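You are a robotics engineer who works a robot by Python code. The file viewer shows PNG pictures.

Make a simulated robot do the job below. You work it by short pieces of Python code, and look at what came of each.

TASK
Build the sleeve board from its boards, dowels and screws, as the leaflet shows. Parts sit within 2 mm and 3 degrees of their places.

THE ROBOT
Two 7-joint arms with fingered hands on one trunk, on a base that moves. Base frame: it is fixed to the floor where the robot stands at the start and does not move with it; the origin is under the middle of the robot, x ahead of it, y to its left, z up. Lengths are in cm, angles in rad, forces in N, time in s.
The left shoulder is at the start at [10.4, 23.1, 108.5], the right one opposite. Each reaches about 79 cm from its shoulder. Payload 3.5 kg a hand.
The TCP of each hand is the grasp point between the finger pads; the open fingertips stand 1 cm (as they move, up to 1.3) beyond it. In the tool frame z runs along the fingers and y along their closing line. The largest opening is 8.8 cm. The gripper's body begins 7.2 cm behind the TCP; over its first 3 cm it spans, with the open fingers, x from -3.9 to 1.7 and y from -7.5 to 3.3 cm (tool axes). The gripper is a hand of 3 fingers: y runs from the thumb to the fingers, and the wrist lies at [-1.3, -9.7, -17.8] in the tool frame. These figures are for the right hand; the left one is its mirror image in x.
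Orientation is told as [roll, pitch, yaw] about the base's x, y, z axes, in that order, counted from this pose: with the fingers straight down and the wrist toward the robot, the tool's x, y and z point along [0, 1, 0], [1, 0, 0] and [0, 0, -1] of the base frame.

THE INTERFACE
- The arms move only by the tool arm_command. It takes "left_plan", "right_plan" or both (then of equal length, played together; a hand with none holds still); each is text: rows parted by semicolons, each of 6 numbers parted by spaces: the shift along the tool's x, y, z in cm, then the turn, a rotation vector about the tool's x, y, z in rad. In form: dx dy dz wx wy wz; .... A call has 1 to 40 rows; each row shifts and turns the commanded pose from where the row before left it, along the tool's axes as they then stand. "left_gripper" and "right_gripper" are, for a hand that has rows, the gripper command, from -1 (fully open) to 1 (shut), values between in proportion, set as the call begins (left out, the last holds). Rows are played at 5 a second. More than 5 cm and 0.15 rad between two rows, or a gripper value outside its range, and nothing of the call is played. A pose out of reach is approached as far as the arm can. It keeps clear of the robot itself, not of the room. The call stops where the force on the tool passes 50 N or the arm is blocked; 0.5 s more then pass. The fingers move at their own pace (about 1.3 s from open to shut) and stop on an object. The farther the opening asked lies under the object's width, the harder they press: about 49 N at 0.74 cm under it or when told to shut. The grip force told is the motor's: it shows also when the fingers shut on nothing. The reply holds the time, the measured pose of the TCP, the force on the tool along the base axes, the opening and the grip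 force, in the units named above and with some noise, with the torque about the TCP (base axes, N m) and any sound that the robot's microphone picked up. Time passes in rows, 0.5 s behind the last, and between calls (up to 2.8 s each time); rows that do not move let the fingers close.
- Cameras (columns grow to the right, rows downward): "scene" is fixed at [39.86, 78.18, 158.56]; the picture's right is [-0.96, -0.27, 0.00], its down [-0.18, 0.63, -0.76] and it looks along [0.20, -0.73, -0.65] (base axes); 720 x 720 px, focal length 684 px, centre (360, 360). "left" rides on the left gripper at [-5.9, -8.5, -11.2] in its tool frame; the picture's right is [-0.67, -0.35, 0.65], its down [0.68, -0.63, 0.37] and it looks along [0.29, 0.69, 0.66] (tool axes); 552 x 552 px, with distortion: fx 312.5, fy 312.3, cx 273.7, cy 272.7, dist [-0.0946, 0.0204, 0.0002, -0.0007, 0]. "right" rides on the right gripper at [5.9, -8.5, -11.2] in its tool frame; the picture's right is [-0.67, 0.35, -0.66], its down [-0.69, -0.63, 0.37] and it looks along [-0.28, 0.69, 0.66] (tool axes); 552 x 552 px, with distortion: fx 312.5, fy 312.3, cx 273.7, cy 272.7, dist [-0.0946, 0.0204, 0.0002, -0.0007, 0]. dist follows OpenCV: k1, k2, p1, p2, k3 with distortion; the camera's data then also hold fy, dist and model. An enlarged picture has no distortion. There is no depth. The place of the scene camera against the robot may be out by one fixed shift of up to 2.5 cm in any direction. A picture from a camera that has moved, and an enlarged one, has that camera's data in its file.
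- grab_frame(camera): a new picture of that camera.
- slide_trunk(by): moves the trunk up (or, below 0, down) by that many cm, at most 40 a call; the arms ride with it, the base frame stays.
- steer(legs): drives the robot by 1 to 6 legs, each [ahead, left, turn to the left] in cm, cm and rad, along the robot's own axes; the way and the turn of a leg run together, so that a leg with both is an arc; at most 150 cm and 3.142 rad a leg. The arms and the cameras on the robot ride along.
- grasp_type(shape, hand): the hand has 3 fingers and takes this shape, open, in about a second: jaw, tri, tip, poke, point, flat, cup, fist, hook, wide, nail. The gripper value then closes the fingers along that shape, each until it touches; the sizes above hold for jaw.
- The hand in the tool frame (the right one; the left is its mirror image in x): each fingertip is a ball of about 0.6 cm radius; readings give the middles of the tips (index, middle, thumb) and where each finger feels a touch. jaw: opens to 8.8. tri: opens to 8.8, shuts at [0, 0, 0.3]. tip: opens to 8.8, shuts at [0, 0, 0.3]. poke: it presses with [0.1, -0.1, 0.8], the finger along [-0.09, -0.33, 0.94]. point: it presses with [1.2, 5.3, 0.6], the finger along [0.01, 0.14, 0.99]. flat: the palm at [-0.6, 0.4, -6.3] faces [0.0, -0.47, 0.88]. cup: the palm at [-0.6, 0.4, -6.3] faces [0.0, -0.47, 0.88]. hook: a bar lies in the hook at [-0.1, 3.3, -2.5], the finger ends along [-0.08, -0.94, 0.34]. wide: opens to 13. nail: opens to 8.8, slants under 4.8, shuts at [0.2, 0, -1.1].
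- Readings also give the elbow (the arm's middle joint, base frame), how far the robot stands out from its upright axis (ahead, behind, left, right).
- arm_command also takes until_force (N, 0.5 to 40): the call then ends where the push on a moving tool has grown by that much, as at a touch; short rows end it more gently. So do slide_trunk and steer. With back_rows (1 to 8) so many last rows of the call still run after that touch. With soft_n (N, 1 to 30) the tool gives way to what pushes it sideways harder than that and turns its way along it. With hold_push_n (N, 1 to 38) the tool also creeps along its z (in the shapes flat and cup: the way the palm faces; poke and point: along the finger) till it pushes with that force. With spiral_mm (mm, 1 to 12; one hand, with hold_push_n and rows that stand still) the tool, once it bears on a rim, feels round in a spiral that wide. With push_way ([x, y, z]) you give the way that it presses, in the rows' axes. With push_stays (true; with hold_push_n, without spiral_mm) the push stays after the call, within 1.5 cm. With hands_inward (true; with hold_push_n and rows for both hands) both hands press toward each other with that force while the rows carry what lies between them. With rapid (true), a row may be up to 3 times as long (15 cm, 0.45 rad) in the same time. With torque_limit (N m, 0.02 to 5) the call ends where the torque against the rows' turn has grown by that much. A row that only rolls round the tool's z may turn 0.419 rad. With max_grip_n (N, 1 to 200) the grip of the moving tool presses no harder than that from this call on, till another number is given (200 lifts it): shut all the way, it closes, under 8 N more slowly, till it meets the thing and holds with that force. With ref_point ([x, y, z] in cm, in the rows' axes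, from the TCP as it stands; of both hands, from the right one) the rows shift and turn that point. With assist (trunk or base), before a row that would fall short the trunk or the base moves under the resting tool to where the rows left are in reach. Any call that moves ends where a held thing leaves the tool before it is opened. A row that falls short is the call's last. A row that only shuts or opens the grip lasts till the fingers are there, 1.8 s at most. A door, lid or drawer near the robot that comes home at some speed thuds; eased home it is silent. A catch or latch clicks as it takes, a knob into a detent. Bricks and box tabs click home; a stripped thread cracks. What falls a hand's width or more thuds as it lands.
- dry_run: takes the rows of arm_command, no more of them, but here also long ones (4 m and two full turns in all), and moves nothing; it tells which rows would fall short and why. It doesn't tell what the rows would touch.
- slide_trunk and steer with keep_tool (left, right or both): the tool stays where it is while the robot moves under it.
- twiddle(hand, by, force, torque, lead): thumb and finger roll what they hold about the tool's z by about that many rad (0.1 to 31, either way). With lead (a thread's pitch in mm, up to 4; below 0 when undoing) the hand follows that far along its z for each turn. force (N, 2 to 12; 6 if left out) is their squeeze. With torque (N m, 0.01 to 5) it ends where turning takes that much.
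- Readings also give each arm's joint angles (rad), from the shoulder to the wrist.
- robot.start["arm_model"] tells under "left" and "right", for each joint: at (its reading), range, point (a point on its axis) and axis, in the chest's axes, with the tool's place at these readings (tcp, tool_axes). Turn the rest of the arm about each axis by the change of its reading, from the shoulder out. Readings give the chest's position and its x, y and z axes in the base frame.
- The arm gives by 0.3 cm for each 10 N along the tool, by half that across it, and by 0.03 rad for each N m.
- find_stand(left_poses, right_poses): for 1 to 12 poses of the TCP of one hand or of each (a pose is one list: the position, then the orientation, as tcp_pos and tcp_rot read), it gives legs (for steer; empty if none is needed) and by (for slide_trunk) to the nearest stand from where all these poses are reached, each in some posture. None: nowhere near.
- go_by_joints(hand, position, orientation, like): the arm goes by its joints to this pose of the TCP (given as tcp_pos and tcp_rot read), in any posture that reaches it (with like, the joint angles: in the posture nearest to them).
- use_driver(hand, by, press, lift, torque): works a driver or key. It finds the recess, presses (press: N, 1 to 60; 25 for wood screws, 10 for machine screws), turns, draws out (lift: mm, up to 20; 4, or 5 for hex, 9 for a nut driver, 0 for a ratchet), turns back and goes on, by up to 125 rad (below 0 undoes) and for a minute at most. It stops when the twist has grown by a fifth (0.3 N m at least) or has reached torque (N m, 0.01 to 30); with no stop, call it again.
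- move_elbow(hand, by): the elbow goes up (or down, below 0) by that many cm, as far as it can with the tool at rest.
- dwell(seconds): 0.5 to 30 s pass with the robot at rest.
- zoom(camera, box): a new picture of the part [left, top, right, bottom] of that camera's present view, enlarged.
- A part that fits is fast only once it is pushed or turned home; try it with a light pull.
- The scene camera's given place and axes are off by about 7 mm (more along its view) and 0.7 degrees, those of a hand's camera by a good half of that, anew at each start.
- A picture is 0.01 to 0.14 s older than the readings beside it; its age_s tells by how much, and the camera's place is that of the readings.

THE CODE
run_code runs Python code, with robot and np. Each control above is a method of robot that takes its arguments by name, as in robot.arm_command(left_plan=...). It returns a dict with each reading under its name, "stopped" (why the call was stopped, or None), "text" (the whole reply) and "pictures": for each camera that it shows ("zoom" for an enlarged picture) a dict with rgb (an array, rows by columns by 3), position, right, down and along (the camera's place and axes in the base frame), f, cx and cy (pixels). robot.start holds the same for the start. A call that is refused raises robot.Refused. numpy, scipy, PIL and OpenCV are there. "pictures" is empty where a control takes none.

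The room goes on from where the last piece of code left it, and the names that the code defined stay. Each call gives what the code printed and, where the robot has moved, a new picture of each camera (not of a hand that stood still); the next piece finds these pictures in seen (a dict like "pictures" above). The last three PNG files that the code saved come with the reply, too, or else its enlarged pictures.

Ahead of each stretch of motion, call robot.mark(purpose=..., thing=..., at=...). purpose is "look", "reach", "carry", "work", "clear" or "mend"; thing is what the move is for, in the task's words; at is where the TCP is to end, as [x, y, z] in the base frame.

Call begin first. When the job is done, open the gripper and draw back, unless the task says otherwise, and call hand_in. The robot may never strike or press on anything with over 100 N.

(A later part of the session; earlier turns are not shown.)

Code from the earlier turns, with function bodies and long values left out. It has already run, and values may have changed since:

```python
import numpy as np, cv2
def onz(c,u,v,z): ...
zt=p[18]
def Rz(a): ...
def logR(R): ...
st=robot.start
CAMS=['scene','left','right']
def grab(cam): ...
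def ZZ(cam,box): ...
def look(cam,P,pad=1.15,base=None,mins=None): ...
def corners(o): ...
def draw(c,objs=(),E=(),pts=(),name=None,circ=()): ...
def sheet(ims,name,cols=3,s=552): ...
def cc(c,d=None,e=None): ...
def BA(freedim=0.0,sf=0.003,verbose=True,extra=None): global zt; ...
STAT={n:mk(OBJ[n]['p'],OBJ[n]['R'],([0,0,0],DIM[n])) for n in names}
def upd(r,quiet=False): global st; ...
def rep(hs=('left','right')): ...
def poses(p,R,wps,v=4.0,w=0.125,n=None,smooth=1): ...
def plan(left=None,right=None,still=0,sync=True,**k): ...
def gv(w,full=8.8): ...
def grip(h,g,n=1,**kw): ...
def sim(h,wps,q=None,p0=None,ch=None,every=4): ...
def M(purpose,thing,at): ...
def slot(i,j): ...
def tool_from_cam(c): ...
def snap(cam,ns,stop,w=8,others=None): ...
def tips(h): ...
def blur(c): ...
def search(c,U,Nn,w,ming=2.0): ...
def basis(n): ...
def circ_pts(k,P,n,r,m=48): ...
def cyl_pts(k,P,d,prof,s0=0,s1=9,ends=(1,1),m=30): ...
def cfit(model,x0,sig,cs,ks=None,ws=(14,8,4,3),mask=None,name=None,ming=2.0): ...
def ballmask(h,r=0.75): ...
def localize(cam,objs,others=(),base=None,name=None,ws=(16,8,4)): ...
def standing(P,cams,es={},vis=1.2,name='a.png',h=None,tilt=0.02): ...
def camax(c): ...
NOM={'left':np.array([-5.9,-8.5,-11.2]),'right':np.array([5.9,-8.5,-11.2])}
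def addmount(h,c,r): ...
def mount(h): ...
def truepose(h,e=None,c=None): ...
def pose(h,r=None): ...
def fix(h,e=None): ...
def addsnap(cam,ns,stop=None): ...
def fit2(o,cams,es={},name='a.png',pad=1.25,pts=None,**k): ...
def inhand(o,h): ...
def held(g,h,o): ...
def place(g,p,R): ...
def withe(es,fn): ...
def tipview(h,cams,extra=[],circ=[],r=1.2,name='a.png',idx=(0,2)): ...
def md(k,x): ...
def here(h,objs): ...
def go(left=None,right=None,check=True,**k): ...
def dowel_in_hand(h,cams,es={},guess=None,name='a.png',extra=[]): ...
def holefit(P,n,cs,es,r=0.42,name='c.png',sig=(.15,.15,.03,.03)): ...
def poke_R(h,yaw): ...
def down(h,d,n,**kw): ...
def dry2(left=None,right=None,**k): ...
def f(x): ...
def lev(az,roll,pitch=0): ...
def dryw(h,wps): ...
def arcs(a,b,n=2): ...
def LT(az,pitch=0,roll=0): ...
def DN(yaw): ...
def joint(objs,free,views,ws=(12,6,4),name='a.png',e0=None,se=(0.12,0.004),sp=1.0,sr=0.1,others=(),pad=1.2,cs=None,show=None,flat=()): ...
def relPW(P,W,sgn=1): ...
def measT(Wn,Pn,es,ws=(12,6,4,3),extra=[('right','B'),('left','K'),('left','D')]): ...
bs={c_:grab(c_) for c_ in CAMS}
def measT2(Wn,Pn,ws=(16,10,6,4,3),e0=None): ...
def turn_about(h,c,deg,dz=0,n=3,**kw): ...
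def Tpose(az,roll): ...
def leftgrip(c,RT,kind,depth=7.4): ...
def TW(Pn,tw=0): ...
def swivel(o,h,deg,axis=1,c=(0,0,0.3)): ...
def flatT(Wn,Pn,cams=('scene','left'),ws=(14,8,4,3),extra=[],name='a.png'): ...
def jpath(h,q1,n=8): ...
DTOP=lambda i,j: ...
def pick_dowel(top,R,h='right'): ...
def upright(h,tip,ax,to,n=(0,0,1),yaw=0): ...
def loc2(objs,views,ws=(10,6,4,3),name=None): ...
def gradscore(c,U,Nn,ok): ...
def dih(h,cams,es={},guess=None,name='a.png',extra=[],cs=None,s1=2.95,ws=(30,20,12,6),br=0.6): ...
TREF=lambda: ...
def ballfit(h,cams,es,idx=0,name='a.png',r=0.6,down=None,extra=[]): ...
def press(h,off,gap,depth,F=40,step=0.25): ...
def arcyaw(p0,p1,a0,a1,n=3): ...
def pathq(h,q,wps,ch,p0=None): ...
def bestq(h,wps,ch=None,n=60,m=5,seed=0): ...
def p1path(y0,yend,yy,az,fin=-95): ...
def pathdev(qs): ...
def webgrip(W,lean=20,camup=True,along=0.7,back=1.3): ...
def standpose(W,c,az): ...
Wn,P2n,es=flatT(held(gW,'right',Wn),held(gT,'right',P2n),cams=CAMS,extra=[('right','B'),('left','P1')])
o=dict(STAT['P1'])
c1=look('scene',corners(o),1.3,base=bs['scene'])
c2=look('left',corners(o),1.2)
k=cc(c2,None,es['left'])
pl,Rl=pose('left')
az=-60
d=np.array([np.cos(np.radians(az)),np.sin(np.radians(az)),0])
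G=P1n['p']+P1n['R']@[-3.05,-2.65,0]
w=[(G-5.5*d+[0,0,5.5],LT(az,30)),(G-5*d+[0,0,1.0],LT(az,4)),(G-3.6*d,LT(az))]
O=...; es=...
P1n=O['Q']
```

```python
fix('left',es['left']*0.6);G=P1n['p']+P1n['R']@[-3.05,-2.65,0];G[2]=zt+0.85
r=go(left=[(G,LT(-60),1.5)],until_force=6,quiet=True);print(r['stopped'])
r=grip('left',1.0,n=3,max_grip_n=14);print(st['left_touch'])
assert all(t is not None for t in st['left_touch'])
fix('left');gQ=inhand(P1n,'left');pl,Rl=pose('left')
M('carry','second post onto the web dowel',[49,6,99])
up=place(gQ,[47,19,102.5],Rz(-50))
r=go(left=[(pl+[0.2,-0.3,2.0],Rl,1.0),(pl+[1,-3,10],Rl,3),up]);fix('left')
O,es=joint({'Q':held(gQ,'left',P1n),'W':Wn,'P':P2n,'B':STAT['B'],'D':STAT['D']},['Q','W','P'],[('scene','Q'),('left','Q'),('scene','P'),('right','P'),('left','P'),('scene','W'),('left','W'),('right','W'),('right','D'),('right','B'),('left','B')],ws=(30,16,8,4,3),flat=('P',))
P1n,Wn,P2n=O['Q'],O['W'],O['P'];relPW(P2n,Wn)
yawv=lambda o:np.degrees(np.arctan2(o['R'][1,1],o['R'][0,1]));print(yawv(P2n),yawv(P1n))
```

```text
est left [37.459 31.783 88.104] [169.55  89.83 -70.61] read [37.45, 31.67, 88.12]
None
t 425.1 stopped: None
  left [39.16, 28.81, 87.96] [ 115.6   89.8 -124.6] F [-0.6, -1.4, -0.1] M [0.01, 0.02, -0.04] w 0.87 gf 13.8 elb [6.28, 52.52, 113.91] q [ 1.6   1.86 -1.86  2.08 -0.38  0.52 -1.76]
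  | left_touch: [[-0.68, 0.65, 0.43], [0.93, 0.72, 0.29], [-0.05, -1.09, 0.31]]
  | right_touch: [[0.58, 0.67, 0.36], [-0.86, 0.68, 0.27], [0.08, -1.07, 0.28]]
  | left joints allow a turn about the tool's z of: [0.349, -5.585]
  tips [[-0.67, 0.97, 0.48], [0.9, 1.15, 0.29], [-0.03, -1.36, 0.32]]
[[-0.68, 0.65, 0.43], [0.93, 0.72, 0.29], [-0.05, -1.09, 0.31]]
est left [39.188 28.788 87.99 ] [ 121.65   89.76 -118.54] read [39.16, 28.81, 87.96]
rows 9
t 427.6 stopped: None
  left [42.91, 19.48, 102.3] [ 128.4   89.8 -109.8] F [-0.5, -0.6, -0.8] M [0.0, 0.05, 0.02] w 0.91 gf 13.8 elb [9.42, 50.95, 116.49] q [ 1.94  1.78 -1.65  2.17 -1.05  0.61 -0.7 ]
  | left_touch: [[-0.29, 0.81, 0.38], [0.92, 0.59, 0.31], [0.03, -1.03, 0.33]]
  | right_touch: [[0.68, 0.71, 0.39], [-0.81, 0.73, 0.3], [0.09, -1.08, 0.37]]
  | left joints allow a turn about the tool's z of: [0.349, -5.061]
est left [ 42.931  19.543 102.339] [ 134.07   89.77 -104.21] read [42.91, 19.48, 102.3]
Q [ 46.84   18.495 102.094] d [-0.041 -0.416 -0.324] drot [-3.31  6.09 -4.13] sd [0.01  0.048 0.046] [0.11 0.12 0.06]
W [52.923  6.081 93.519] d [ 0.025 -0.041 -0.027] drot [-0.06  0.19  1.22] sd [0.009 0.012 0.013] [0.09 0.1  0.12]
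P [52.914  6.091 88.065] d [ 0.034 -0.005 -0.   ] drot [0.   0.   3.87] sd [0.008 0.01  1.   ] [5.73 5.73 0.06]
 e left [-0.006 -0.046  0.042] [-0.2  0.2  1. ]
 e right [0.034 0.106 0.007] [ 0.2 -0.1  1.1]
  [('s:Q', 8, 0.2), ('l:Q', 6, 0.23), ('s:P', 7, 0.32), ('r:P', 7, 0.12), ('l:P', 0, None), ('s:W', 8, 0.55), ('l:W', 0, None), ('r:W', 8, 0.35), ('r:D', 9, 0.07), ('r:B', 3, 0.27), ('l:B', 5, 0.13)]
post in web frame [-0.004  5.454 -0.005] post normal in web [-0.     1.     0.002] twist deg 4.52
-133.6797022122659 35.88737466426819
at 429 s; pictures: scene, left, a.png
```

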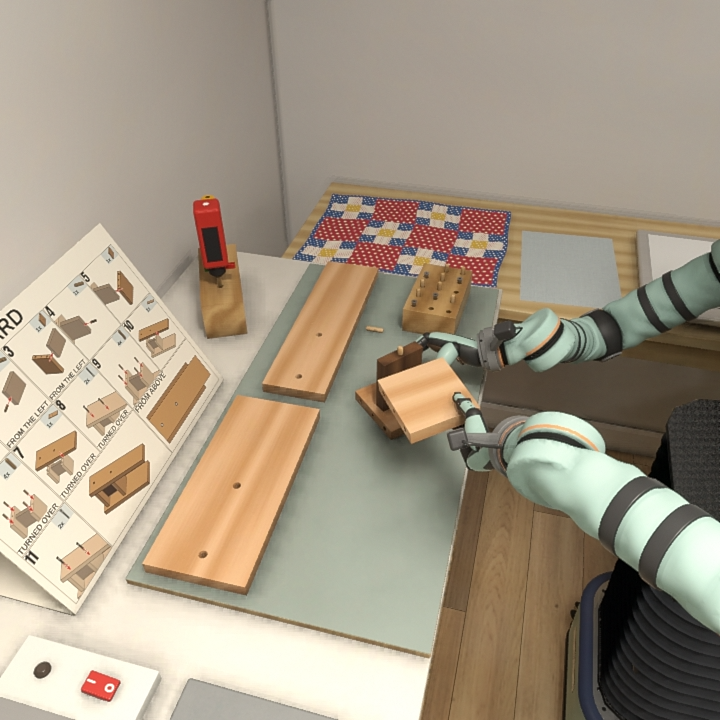

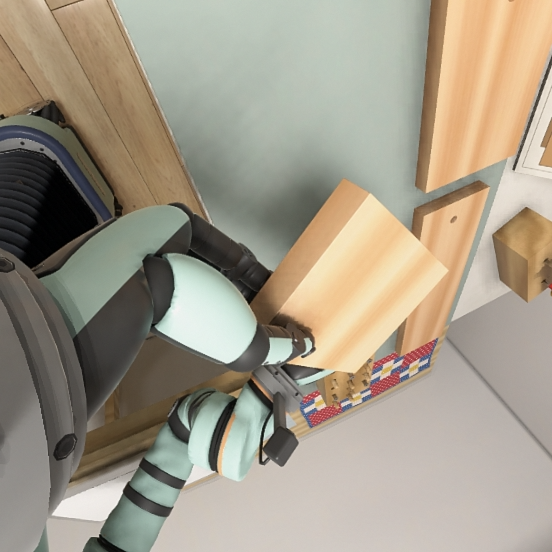

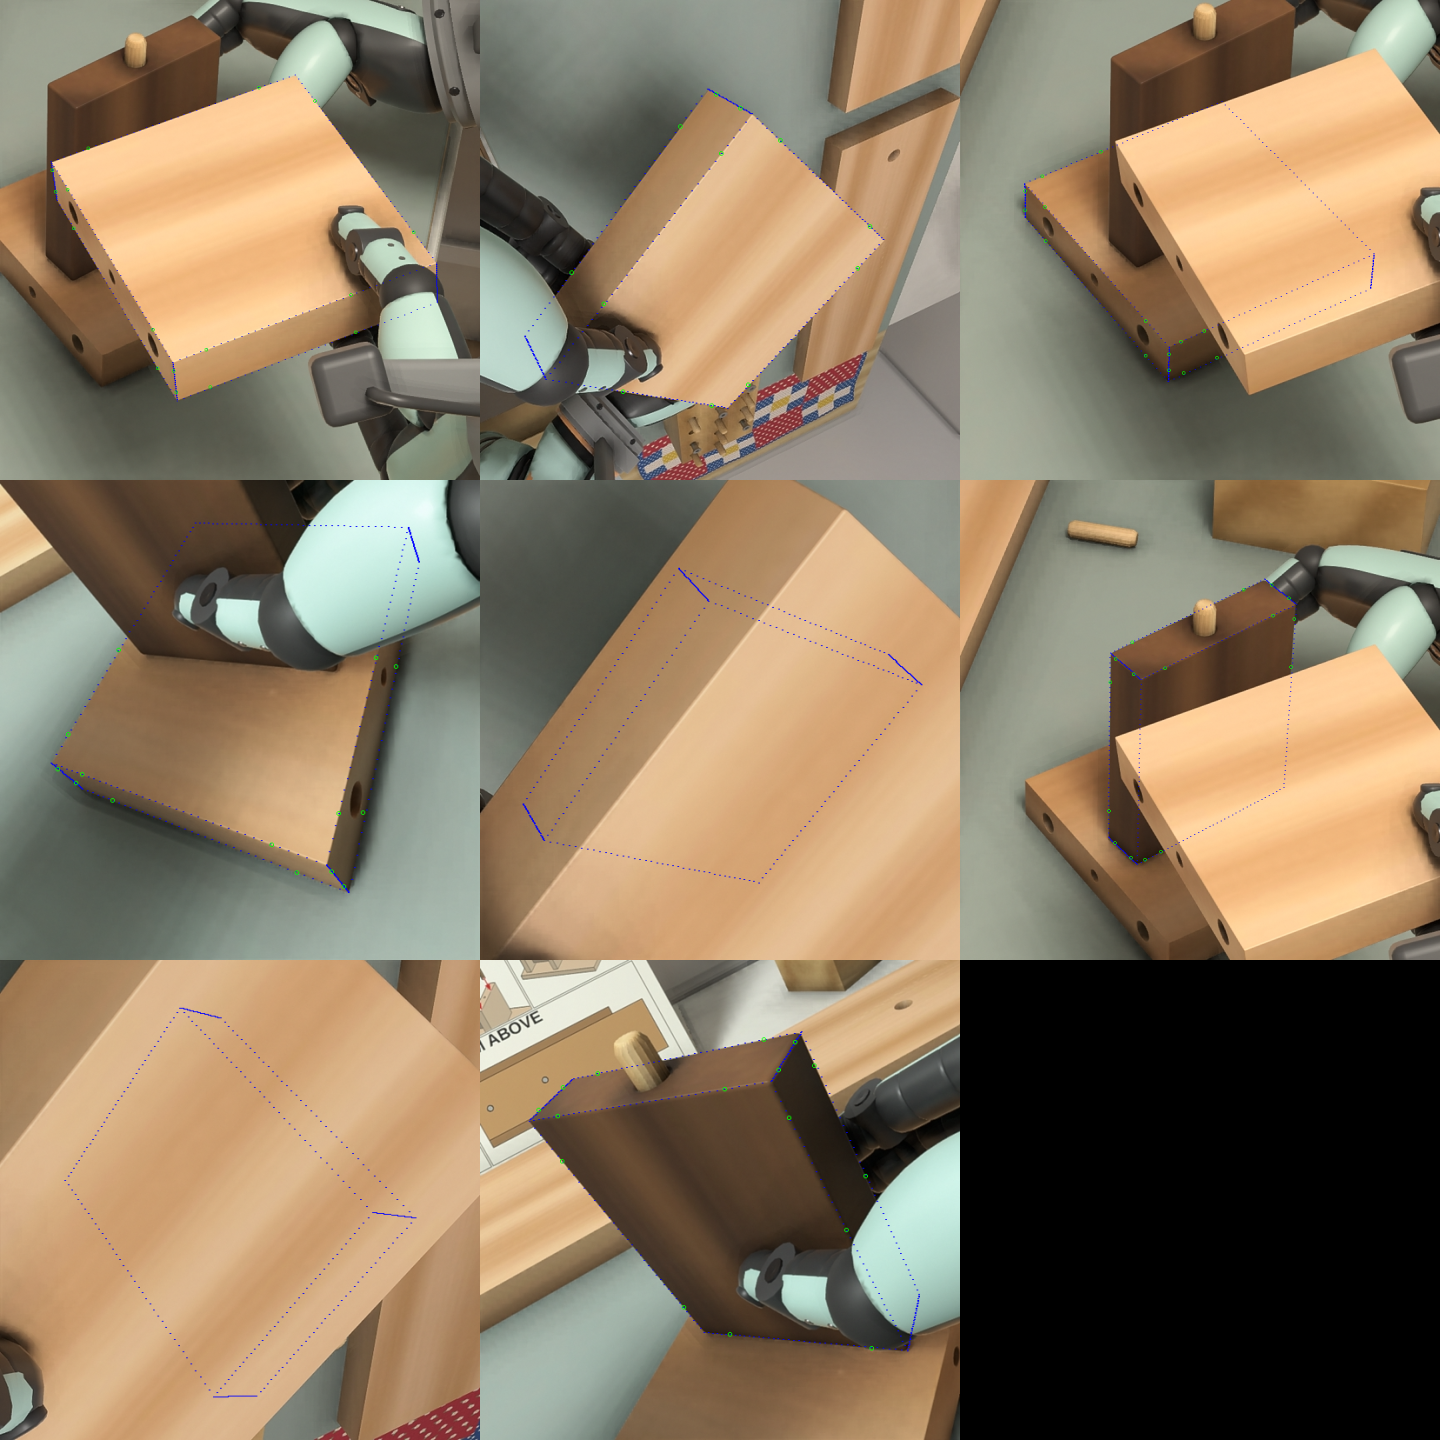

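```python
fix('left',es['left']);gQ=inhand(P1n,'left');print(grab('right')['position'])
DT=Wn['p']-Wn['R'][:,1]*(4.5+1.09);print(DT)
yq=yawv(P2n)+90
tgt=place(gQ,DT+[0,0,0.9+0.45],Rz(yq));via=place(gQ,DT+[-1,2.5,2.7],Rz(yq-1))
r=go(left=[via,(tgt[0],tgt[1],1.5)]);fix('left')
def measH(Qn,Wn,Pn,ws=(14,8,4,3),name='a.png'):
    pts=np.concatenate([corners(Qn),corners(Wn),corners(Pn)])
    c1=look('scene',pts,1.05,base=bs['scene']);c2=look('left',pts,1.05);c3=look('right',pts,1.05)
    O,es=joint({'Q':Qn,'W':Wn,'P':Pn},['Q','W','P'],[(c_,n_) for c_ in CAMS for n_ in 'QWP'],cs=[c1]*3+[c2]*3+[c3]*3,ws=ws,flat=('P',),se=(0.08,0.002),name=None)
    sheet(withe(es,lambda:[draw(c_,list(O.values())) for c_ in (c1,c2,c3)]),name)
    Q,W,P=O['Q'],O['W'],O['P'];print('Q in web',W['R'].T@(Q['p']-W['p']),'P in web',W['R'].T@(P['p']-W['p']),'Q normal',Q['R'][:,2],'yaw Q-P',((yawv(Q)-yawv(P)+90)%180-90).round(2),'web-P',(np.degrees(np.arctan2(W['R'][1,0],W['R'][0,0]))-yawv(P)).round(2))
    return Q,W,P,es
P1n,Wn,P2n,es=measH(held(gQ,'left',P1n),Wn,P2n)
```

```text
est left [ 42.96   19.616 102.309] [152.72  89.75 -85.62] read [42.91, 19.48, 102.3]
[ 40.66   4.5  102.69]
[52.931  6.077 99.109]
rows 7
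t 430.6 stopped: None
  left [48.91, 6.44, 100.52] [-94.8  83.1  37.2] F [0.4, -0.9, -0.9] M [-0.02, 0.04, -0.03] w 0.92 gf 14.1 elb [22.52, 42.99, 118.48] q [ 2.08  1.27 -1.74  2.14 -2.3   0.6   0.74]
  | left_touch: [[-0.27, 0.76, 0.43], [0.87, 0.69, 0.26], [0.1, -1.02, 0.33]]
  | right_touch: [[0.59, 0.7, 0.31], [-0.79, 0.62, 0.3], [0.1, -1.07, 0.27]]
  | left joints allow a turn about the tool's z of: [0.349, -0.175]
est left [ 48.892   6.422 100.497] [-95.08  83.12  37.  ] read [48.91, 6.44, 100.52]
Q [ 52.882   6.065 100.802] d [-0.032  0.039  0.168] drot [ 2.24 -3.12 -0.93] sd [0.009 0.02  0.018] [0.09 0.09 0.08]
W [52.981  6.083 93.475] d [ 0.057  0.001 -0.044] drot [-0.14 -0.27 -0.02] sd [0.01  0.021 0.022] [0.17 0.14 0.19]
P [52.952  6.087 88.065] d [ 0.037 -0.004 -0.   ] drot [-0.   -0.   -0.27] sd [0.008 0.009 1.   ] [5.73 5.73 0.09]
 e left [ 0.042 -0.075 -0.078] [0.8 0.3 0.5]
 e right [0.068 0.124 0.039] [ 0.3 -0.4  1.1]
  [('s:Q', 8, 0.47), ('s:W', 6, 0.34), ('s:P', 9, 0.39), ('l:Q', 6, 0.16), ('l:W', 2, 0.34), ('l:P', 4, 0.37), ('r:Q', 7, 0.28), ('r:W', 6, 0.3), ('r:P', 5, 0.47)]
Q in web [ 0.07  -7.327 -0.039] P in web [ 0.019  5.409 -0.045] Q normal [-0.054 -0.042  0.998] yaw Q-P -0.68 web-P 4.77
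at 431 s; pictures: scene, left, a.png
```

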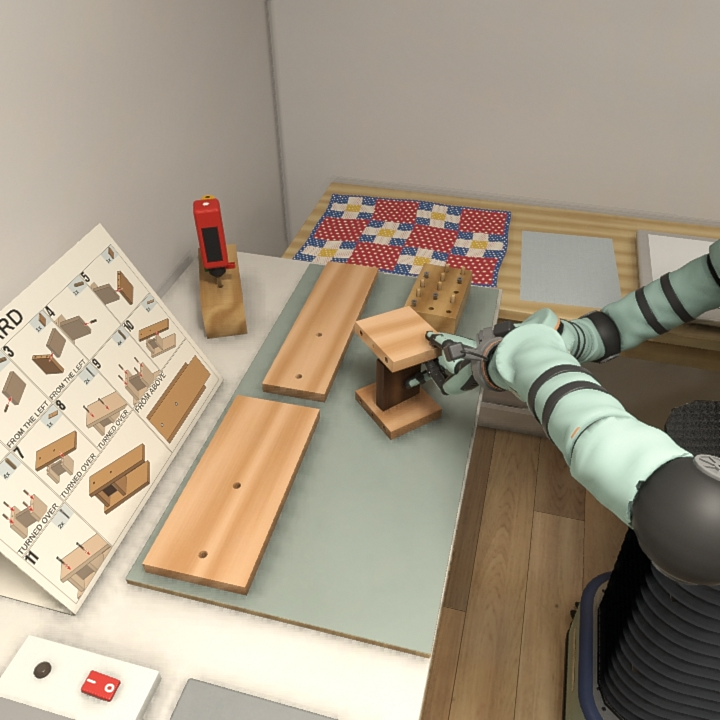

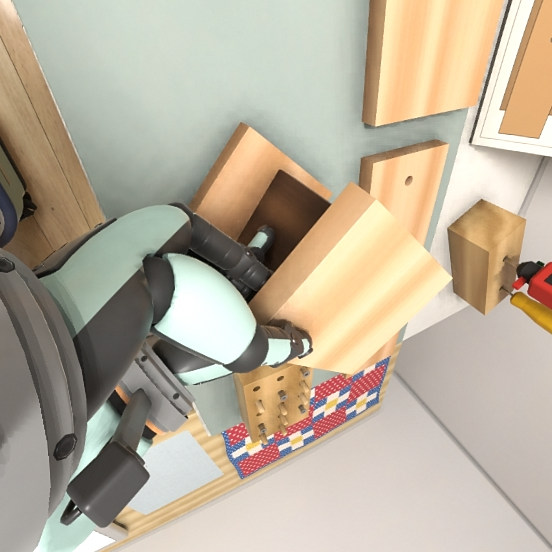

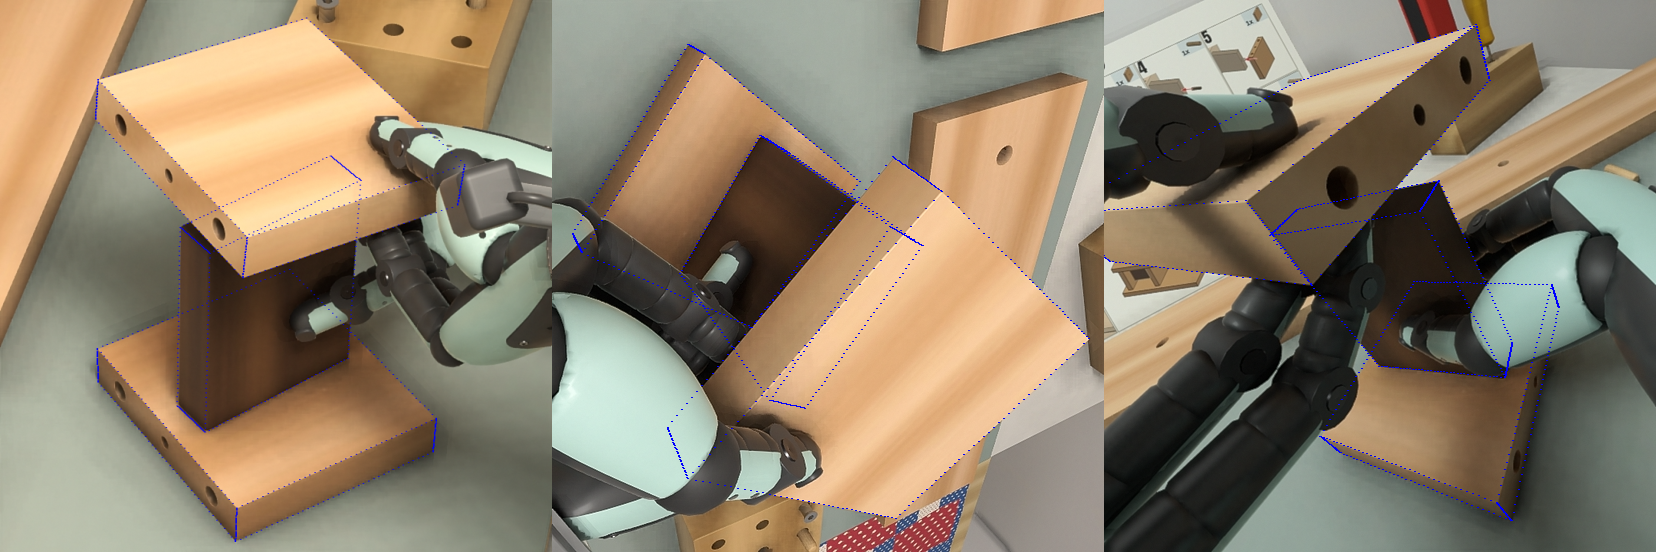

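```python
fix('left',es['left']);gQ=inhand(P1n,'left');yq=yawv(P2n)+90;cx=np.array([52.955,6.085])
t1=place(gQ,np.r_[cx,100.25],Rz(yq));t2=place(gQ,np.r_[cx,99.3],Rz(yq))
M('work','second post onto the web dowel',t2[0])
r=go(left=[(t1[0],t1[1],0.25),(t2[0],t2[1],0.15)],smooth=0,w=0.03,until_force=4.5);print(st['right_contact_force']);fix('left')
P1n,Wn,P2n,es=measH(held(gQ,'left',P1n),Wn,P2n)
```

```text
est left [ 48.919   6.516 100.5  ] [-95.21  83.1   36.9 ] read [48.91, 6.44, 100.52]
rows 9
t 433.0 stopped: stopped in row 9 (left hand): the force on the tool changed by as much as was asked; the commanded pose now lies on the row's line, as far along as the tool got
  left [48.93, 6.43, 99.3] [-96.3  87.1  36.6] F [-1.1, -0.6, 1.1] M [-0.04, 0.06, -0.03] w 0.91 gf 13.9 elb [22.42, 42.61, 117.32] q [ 2.04  1.26 -1.73  2.12 -2.27  0.57  0.77]
  | left_touch: [[-0.3, 0.66, 0.45], [0.82, 0.73, 0.3], [0.21, -1.14, 0.28]]
  | right_touch: [[0.58, 0.69, 0.42], [-0.86, 0.77, 0.31], [0.11, -1.12, 0.32]]
  | left joints allow a turn about the tool's z of: [0.524, -0.175]
  | stopped in row 9 (left hand): the force on the tool changed by as much as was asked; the commanded pose now lies on the row's line, as far along as the tool got
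[0.4, 0.1, -2.0]
est left [48.914  6.425 99.345] [-96.42  87.17  36.55] read [48.93, 6.43, 99.3]
Q [52.974  6.091 99.609] d [0.079 0.048 0.165] drot [ 0.15 -0.37 -0.15] sd [0.008 0.018 0.017] [0.09 0.08 0.07]
W [52.995  6.086 93.482] d [0.015 0.003 0.007] drot [-0.01  0.37 -0.64] sd [0.011 0.019 0.032] [0.26 0.21 0.18]
P [52.944  6.081 88.065] d [-0.007 -0.006  0.   ] drot [-0.    0.    0.39] sd [0.007 0.009 1.   ] [5.73 5.73 0.08]
 e left [ 0.056 -0.034 -0.01 ] [ 0.2  0.5 -0.4]
 e right [0.065 0.109 0.022] [0.6 0.3 1.7]
  [('s:Q', 8, 0.46), ('s:W', 5, 0.29), ('s:P', 9, 0.32), ('l:Q', 6, 0.06), ('l:W', 5, 0.17), ('l:P', 3, 0.32), ('r:Q', 9, 0.24), ('r:W', 3, 0.22), ('r:P', 4, 0.2)]
Q in web [ 0.031 -6.126 -0.027] P in web [ 0.017  5.417 -0.029] Q normal [-0.004 -0.002  1.   ] yaw Q-P -0.38 web-P 3.74
at 433 s; pictures: scene, left, a.png
```

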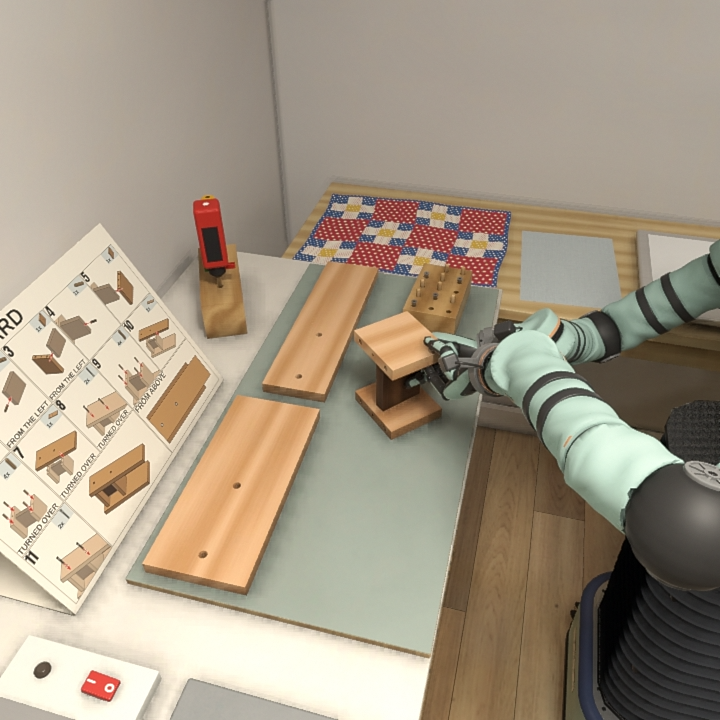

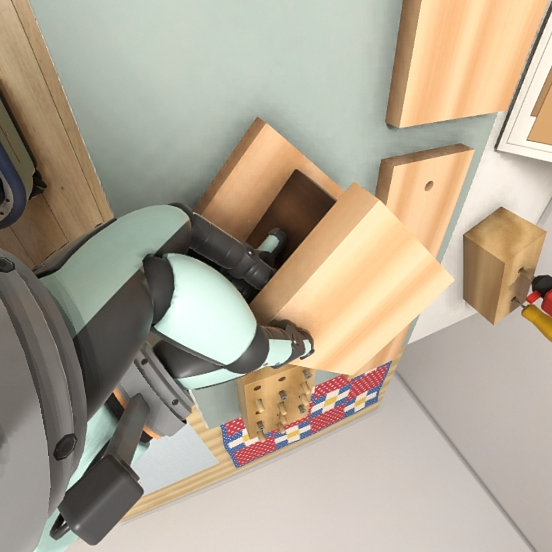

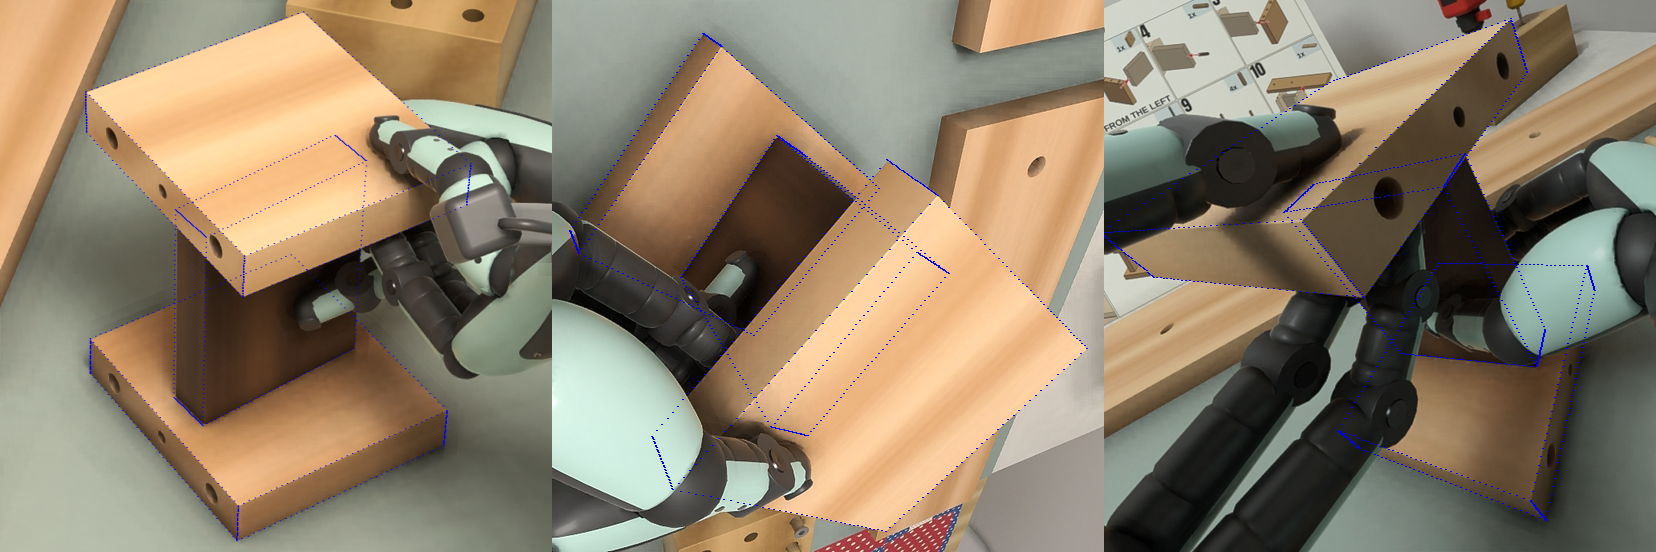

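```python
r=down('left',0.28,2)
pl,Rl=pose('left');azl=np.degrees(np.arctan2(Rl[1,2],Rl[0,2]));d=np.array([np.cos(np.radians(azl)),np.sin(np.radians(azl)),0])
Rt=LT(azl,65);TH=np.array([0,-4.95,0.12]);C=np.array([52.96,6.085,100.45])
tp=C+[0,0,0.6]-Rt@TH
w=[(tp-d*6.5+[0,0,3.2]+0*d,LT(azl,45)),(tp-d*2+[0,0,2.0],Rt),(tp+[0,0,1.0],Rt,1.5)]
print(dryw('left',[(pl-d*4.5,Rl)]+w+[(tp-[0,0,2],Rt)]));sim('left',[(pl-d*4.5,Rl)]+w,every=4)
for P_,R_ in poses(pl-d*4.5,Rl,w): print(((P_+R_@TH-C)@d).round(1),(P_+R_@TH-C)[2].round(1),'| fingers',((P_+R_@[0,4.95,0.3]-C)@d).round(1),(P_+R_@[0,4.95,0.3]-C)[2].round(1))
```

```text
[48.9, 6.36, 99.12] [-2.3, -2.1, 4.2] [[-0.62, 0.66, 0.33], [1.1, 0.63, 0.28], [-0.07, -1.17, 0.32]] [-0.58, 0.89, 0.38] None []
every row is in reach
0 [46.   9.4 99.1] q [ 2.02  1.39 -1.74  2.24 -2.3   0.56  0.76] elb [ 20.  46. 117.] wr [ 33.  21. 109.] err 0.000
4 [ 45.6  12.4 101. ] q [ 2.38  1.3  -1.92  2.01 -1.5   1.03 -0.03] elb [ 20.  42. 123.] wr [ 37.  20. 118.] err 0.000
8 [ 46.9  12.6 101.7] q [ 2.47  0.95 -2.02  1.55 -1.37  1.65 -0.48] elb [ 24.  33. 126.] wr [ 44.  13. 122.] err 0.000
11 [ 49.9   9.4 100.1] q [ 2.4   0.65 -2.09  1.17 -1.37  1.9  -0.71] elb [ 27.  25. 124.] wr [ 50.   8. 120.] err 0.000
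-7.4 3.7 | fingers -7.4 -6.2
-7.3 4.0 | fingers -8.3 -5.8
-7.3 4.4 | fingers -9.4 -5.3
-7.3 4.7 | fingers -10.5 -4.6
-7.3 4.9 | fingers -11.6 -4.0
-7.3 5.1 | fingers -12.7 -3.2
-7.2 5.1 | fingers -13.5 -2.5
-6.3 4.7 | fingers -13.5 -2.0
-4.7 4.0 | fingers -12.7 -1.9
-2.9 3.1 | fingers -11.5 -1.9
-1.4 2.3 | fingers -10.2 -2.2
-0.3 1.8 | fingers -9.2 -2.6
-0.0 1.6 | fingers -8.9 -2.7
at 434 s; pictures: scene
```

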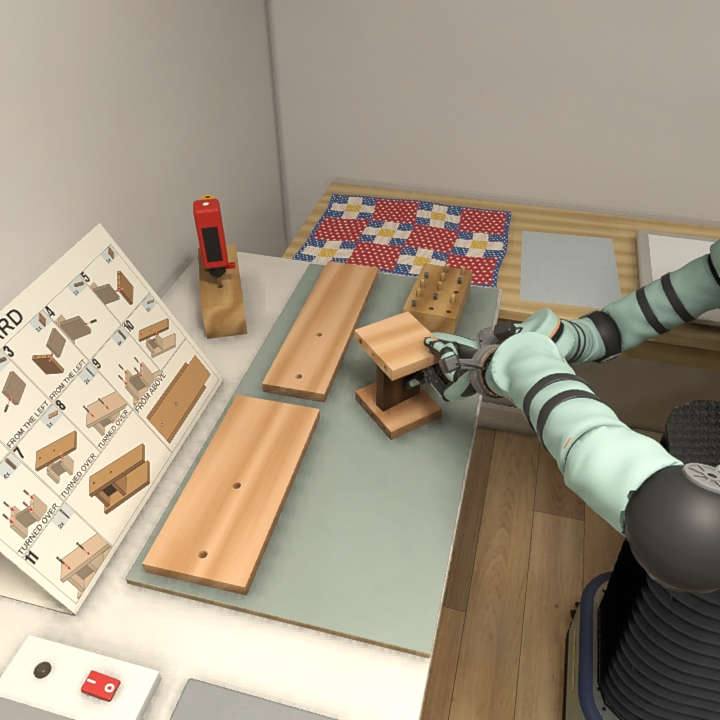

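```python
lft=np.array([-d[1],d[0],0]);M('reach','second post (to press it home)',tp)
r=grip('left',gv(3.6),n=1,max_grip_n=200)
r=go(left=[(pl-d*4.5+lft*0.6,Rl,2.2)],quiet=True)
r=go(left=w,lg=-1);fix('left');print(st['left_fingertips'])
o=dict(P1n);o['p']=o['p']-[0,0,0.1]
P1n,Wn,P2n,es=measH(o,Wn,P2n);fix('left',es['left']);print(tips('left'))
```

```text
t 436.0 stopped: None
  left [48.88, 6.46, 99.19] [-96.5  87.2  36.6] F [0.6, 0.2, -0.6] M [0.01, -0.02, 0.0] w 3.68 gf 0.1 elb [22.65, 42.76, 117.29] q [ 2.03  1.26 -1.72  2.13 -2.28  0.58  0.77]
  | right_touch: [[0.59, 0.67, 0.52], [-0.77, 0.74, 0.38], [0.05, -1.09, 0.3]]
  | left joints allow a turn about the tool's z of: [0.349, -0.175]
  tips [[-0.52, 2.41, 0.38], [0.87, 2.42, 0.31], [0.03, -2.48, 0.18]]
rows 13
t 441.6 stopped: None
  left [49.76, 9.47, 99.93] [ -0.2  25.3 132.2] F [0.3, -0.1, -0.9] M [0.01, -0.02, 0.03] w 8.56 gf 0.0 elb [26.96, 25.59, 124.58] q [ 2.39  0.69 -2.03  1.22 -1.43  1.91 -0.69]
  | right_touch: [[0.67, 0.71, 0.35], [-0.77, 0.66, 0.36], [0.16, -1.02, 0.29]]
  | left joints allow a turn about the tool's z of: [6.109, -5.76]
est left [49.781  9.457 99.972] [ -0.26  25.32 132.23] read [49.76, 9.47, 99.93]
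[[-0.54, 5.05, 0.25], [0.86, 4.95, 0.33], [0.05, -5.04, 0.12]]
Q [52.929  6.035 99.603] d [-0.045 -0.056  0.095] drot [-0.02  0.39  0.88] sd [0.009 0.017 0.017] [0.09 0.1  0.07]
W [52.95   6.022 93.407] d [-0.046 -0.064 -0.076] drot [-0.84 -0.85 -0.49] sd [0.012 0.018 0.029] [0.27 0.19 0.22]
P [52.932  6.02  88.065] d [-0.013 -0.061  0.   ] drot [ 0.    0.   -0.11] sd [0.008 0.009 1.   ] [5.73 5.73 0.09]
 e left [ 0.009 -0.1   -0.074] [ 0.7  0.3 -1.1]
 e right [0.056 0.079 0.001] [-0.5  1.   0.1]
  [('s:Q', 7, 0.24), ('s:W', 5, 0.46), ('s:P', 9, 0.49), ('l:Q', 6, 0.14), ('l:W', 0, None), ('l:P', 2, 1.02), ('r:Q', 9, 0.19), ('r:W', 5, 0.72), ('r:P', 6, 0.17)]
Q in web [ 0.037 -6.196  0.096] P in web [-0.016  5.34  -0.116] Q normal [ 0.003 -0.001  1.   ] yaw Q-P 0.61 web-P 3.36
est left [ 49.852   9.551 100.079] [ -0.36  25.28 132.27] read [49.76, 9.47, 99.93]
[[ 47.252  13.217  97.699]
 [ 46.303  12.18   97.662]
 [ 52.916   6.108 102.122]]
at 443 s; pictures: scene, left, a.png
```

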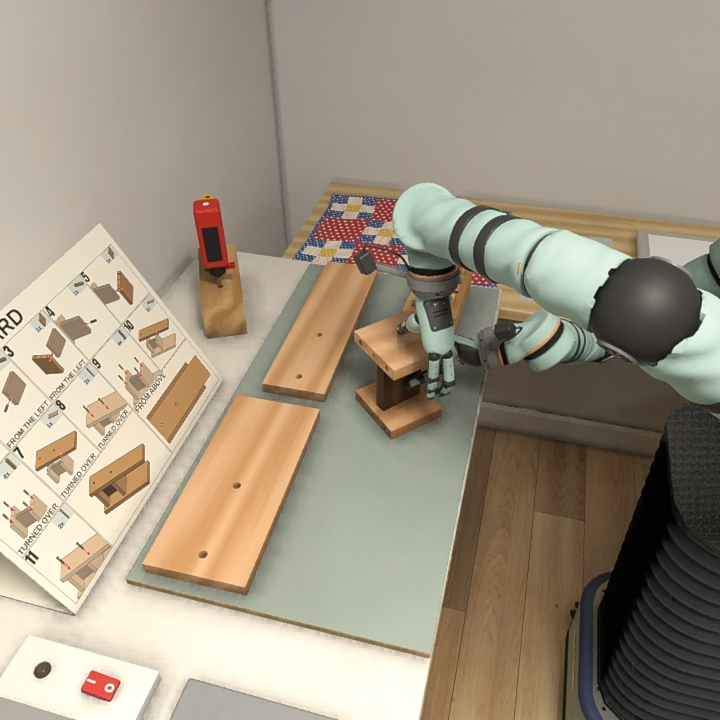

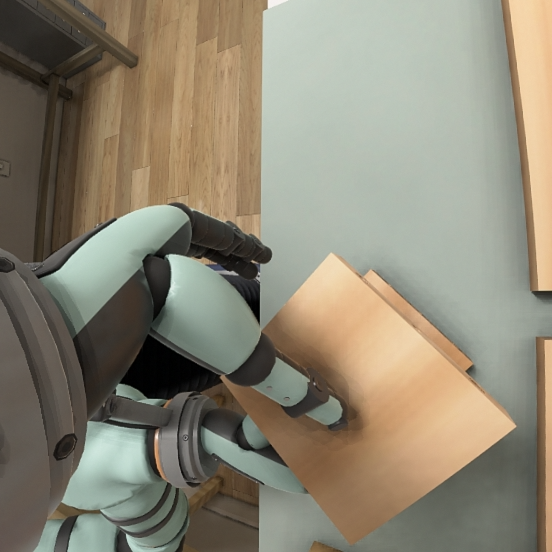

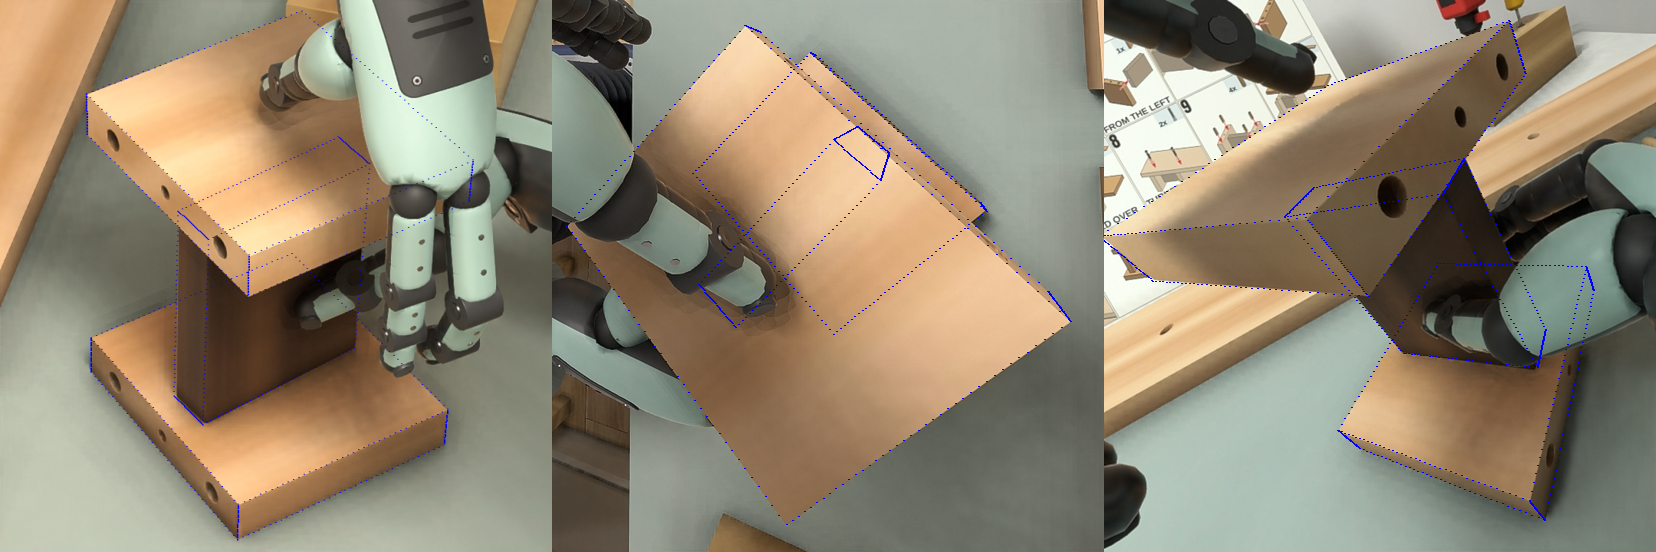

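```python
M('work','second post (press it home)',pose('left')[0]-[0,0,1.8])
r=press('left',np.array([-0.01,0.07]),1.0,3.0,F=31,step=0.3);print(st['left_fingertips'],st['right_contact_force'])
o=dict(P1n);o['p']=np.array([52.93,6.03,98.9])
P1n,Wn,P2n,es=measH(o,Wn,P2n)
```

```text
t 446.3 stopped: None
  left [49.73, 9.44, 97.05] [ -0.5  28.2 132.1] F [-2.0, 2.4, 25.8] M [-1.01, -0.91, 0.0] w 8.56 gf 0.1 elb [27.72, 26.86, 123.07] q [ 2.33  0.73 -1.99  1.3  -1.43  1.77 -0.57]
  | left_touch: [-, -, [-0.01, -5.76, 0.09]]
  | right_touch: [[0.61, 0.69, 0.39], [-0.85, 0.75, 0.31], [0.06, -1.12, 0.3]]
  | left joints allow a turn about the tool's z of: [5.934, -5.76]
[-0.54, 5.05, 0.25]
[[-0.54, 5.05, 0.25], [0.86, 4.95, 0.33], [-0.03, -5.98, -0.16]] [2.7, -1.2, -3.7]
Q [52.94   5.978 98.854] d [ 0.01  -0.052 -0.046] drot [ 0.03 -0.19  1.12] sd [0.009 0.016 0.017] [0.08 0.1  0.07]
W [52.91   5.973 93.456] d [-0.039 -0.049  0.05 ] drot [ 0.81  0.67 -0.57] sd [0.013 0.019 0.03 ] [0.29 0.25 0.21]
P [52.921  5.992 88.065] d [-0.011 -0.028 -0.   ] drot [ 0.   -0.    1.65] sd [0.008 0.009 1.   ] [5.73 5.73 0.08]
 e left [0.07  0.018 0.064] [-0.1  0.6 -1.3]
 e right [-0.023  0.05   0.049] [-0.1  3.2  1.7]
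  [('s:Q', 8, 0.55), ('s:W', 5, 0.33), ('s:P', 8, 0.42), ('l:Q', 6, 0.08), ('l:W', 0, None), ('l:P', 2, 1.08), ('r:Q', 9, 0.31), ('r:W', 3, 0.17), ('r:P', 7, 0.15)]
Q in web [-0.011 -5.397  0.026] P in web [-0.032  5.391 -0.012] Q normal [-0.    -0.002  1.   ] yaw Q-P 0.08 web-P 1.14
at 449 s; pictures: scene, left, a.png
```

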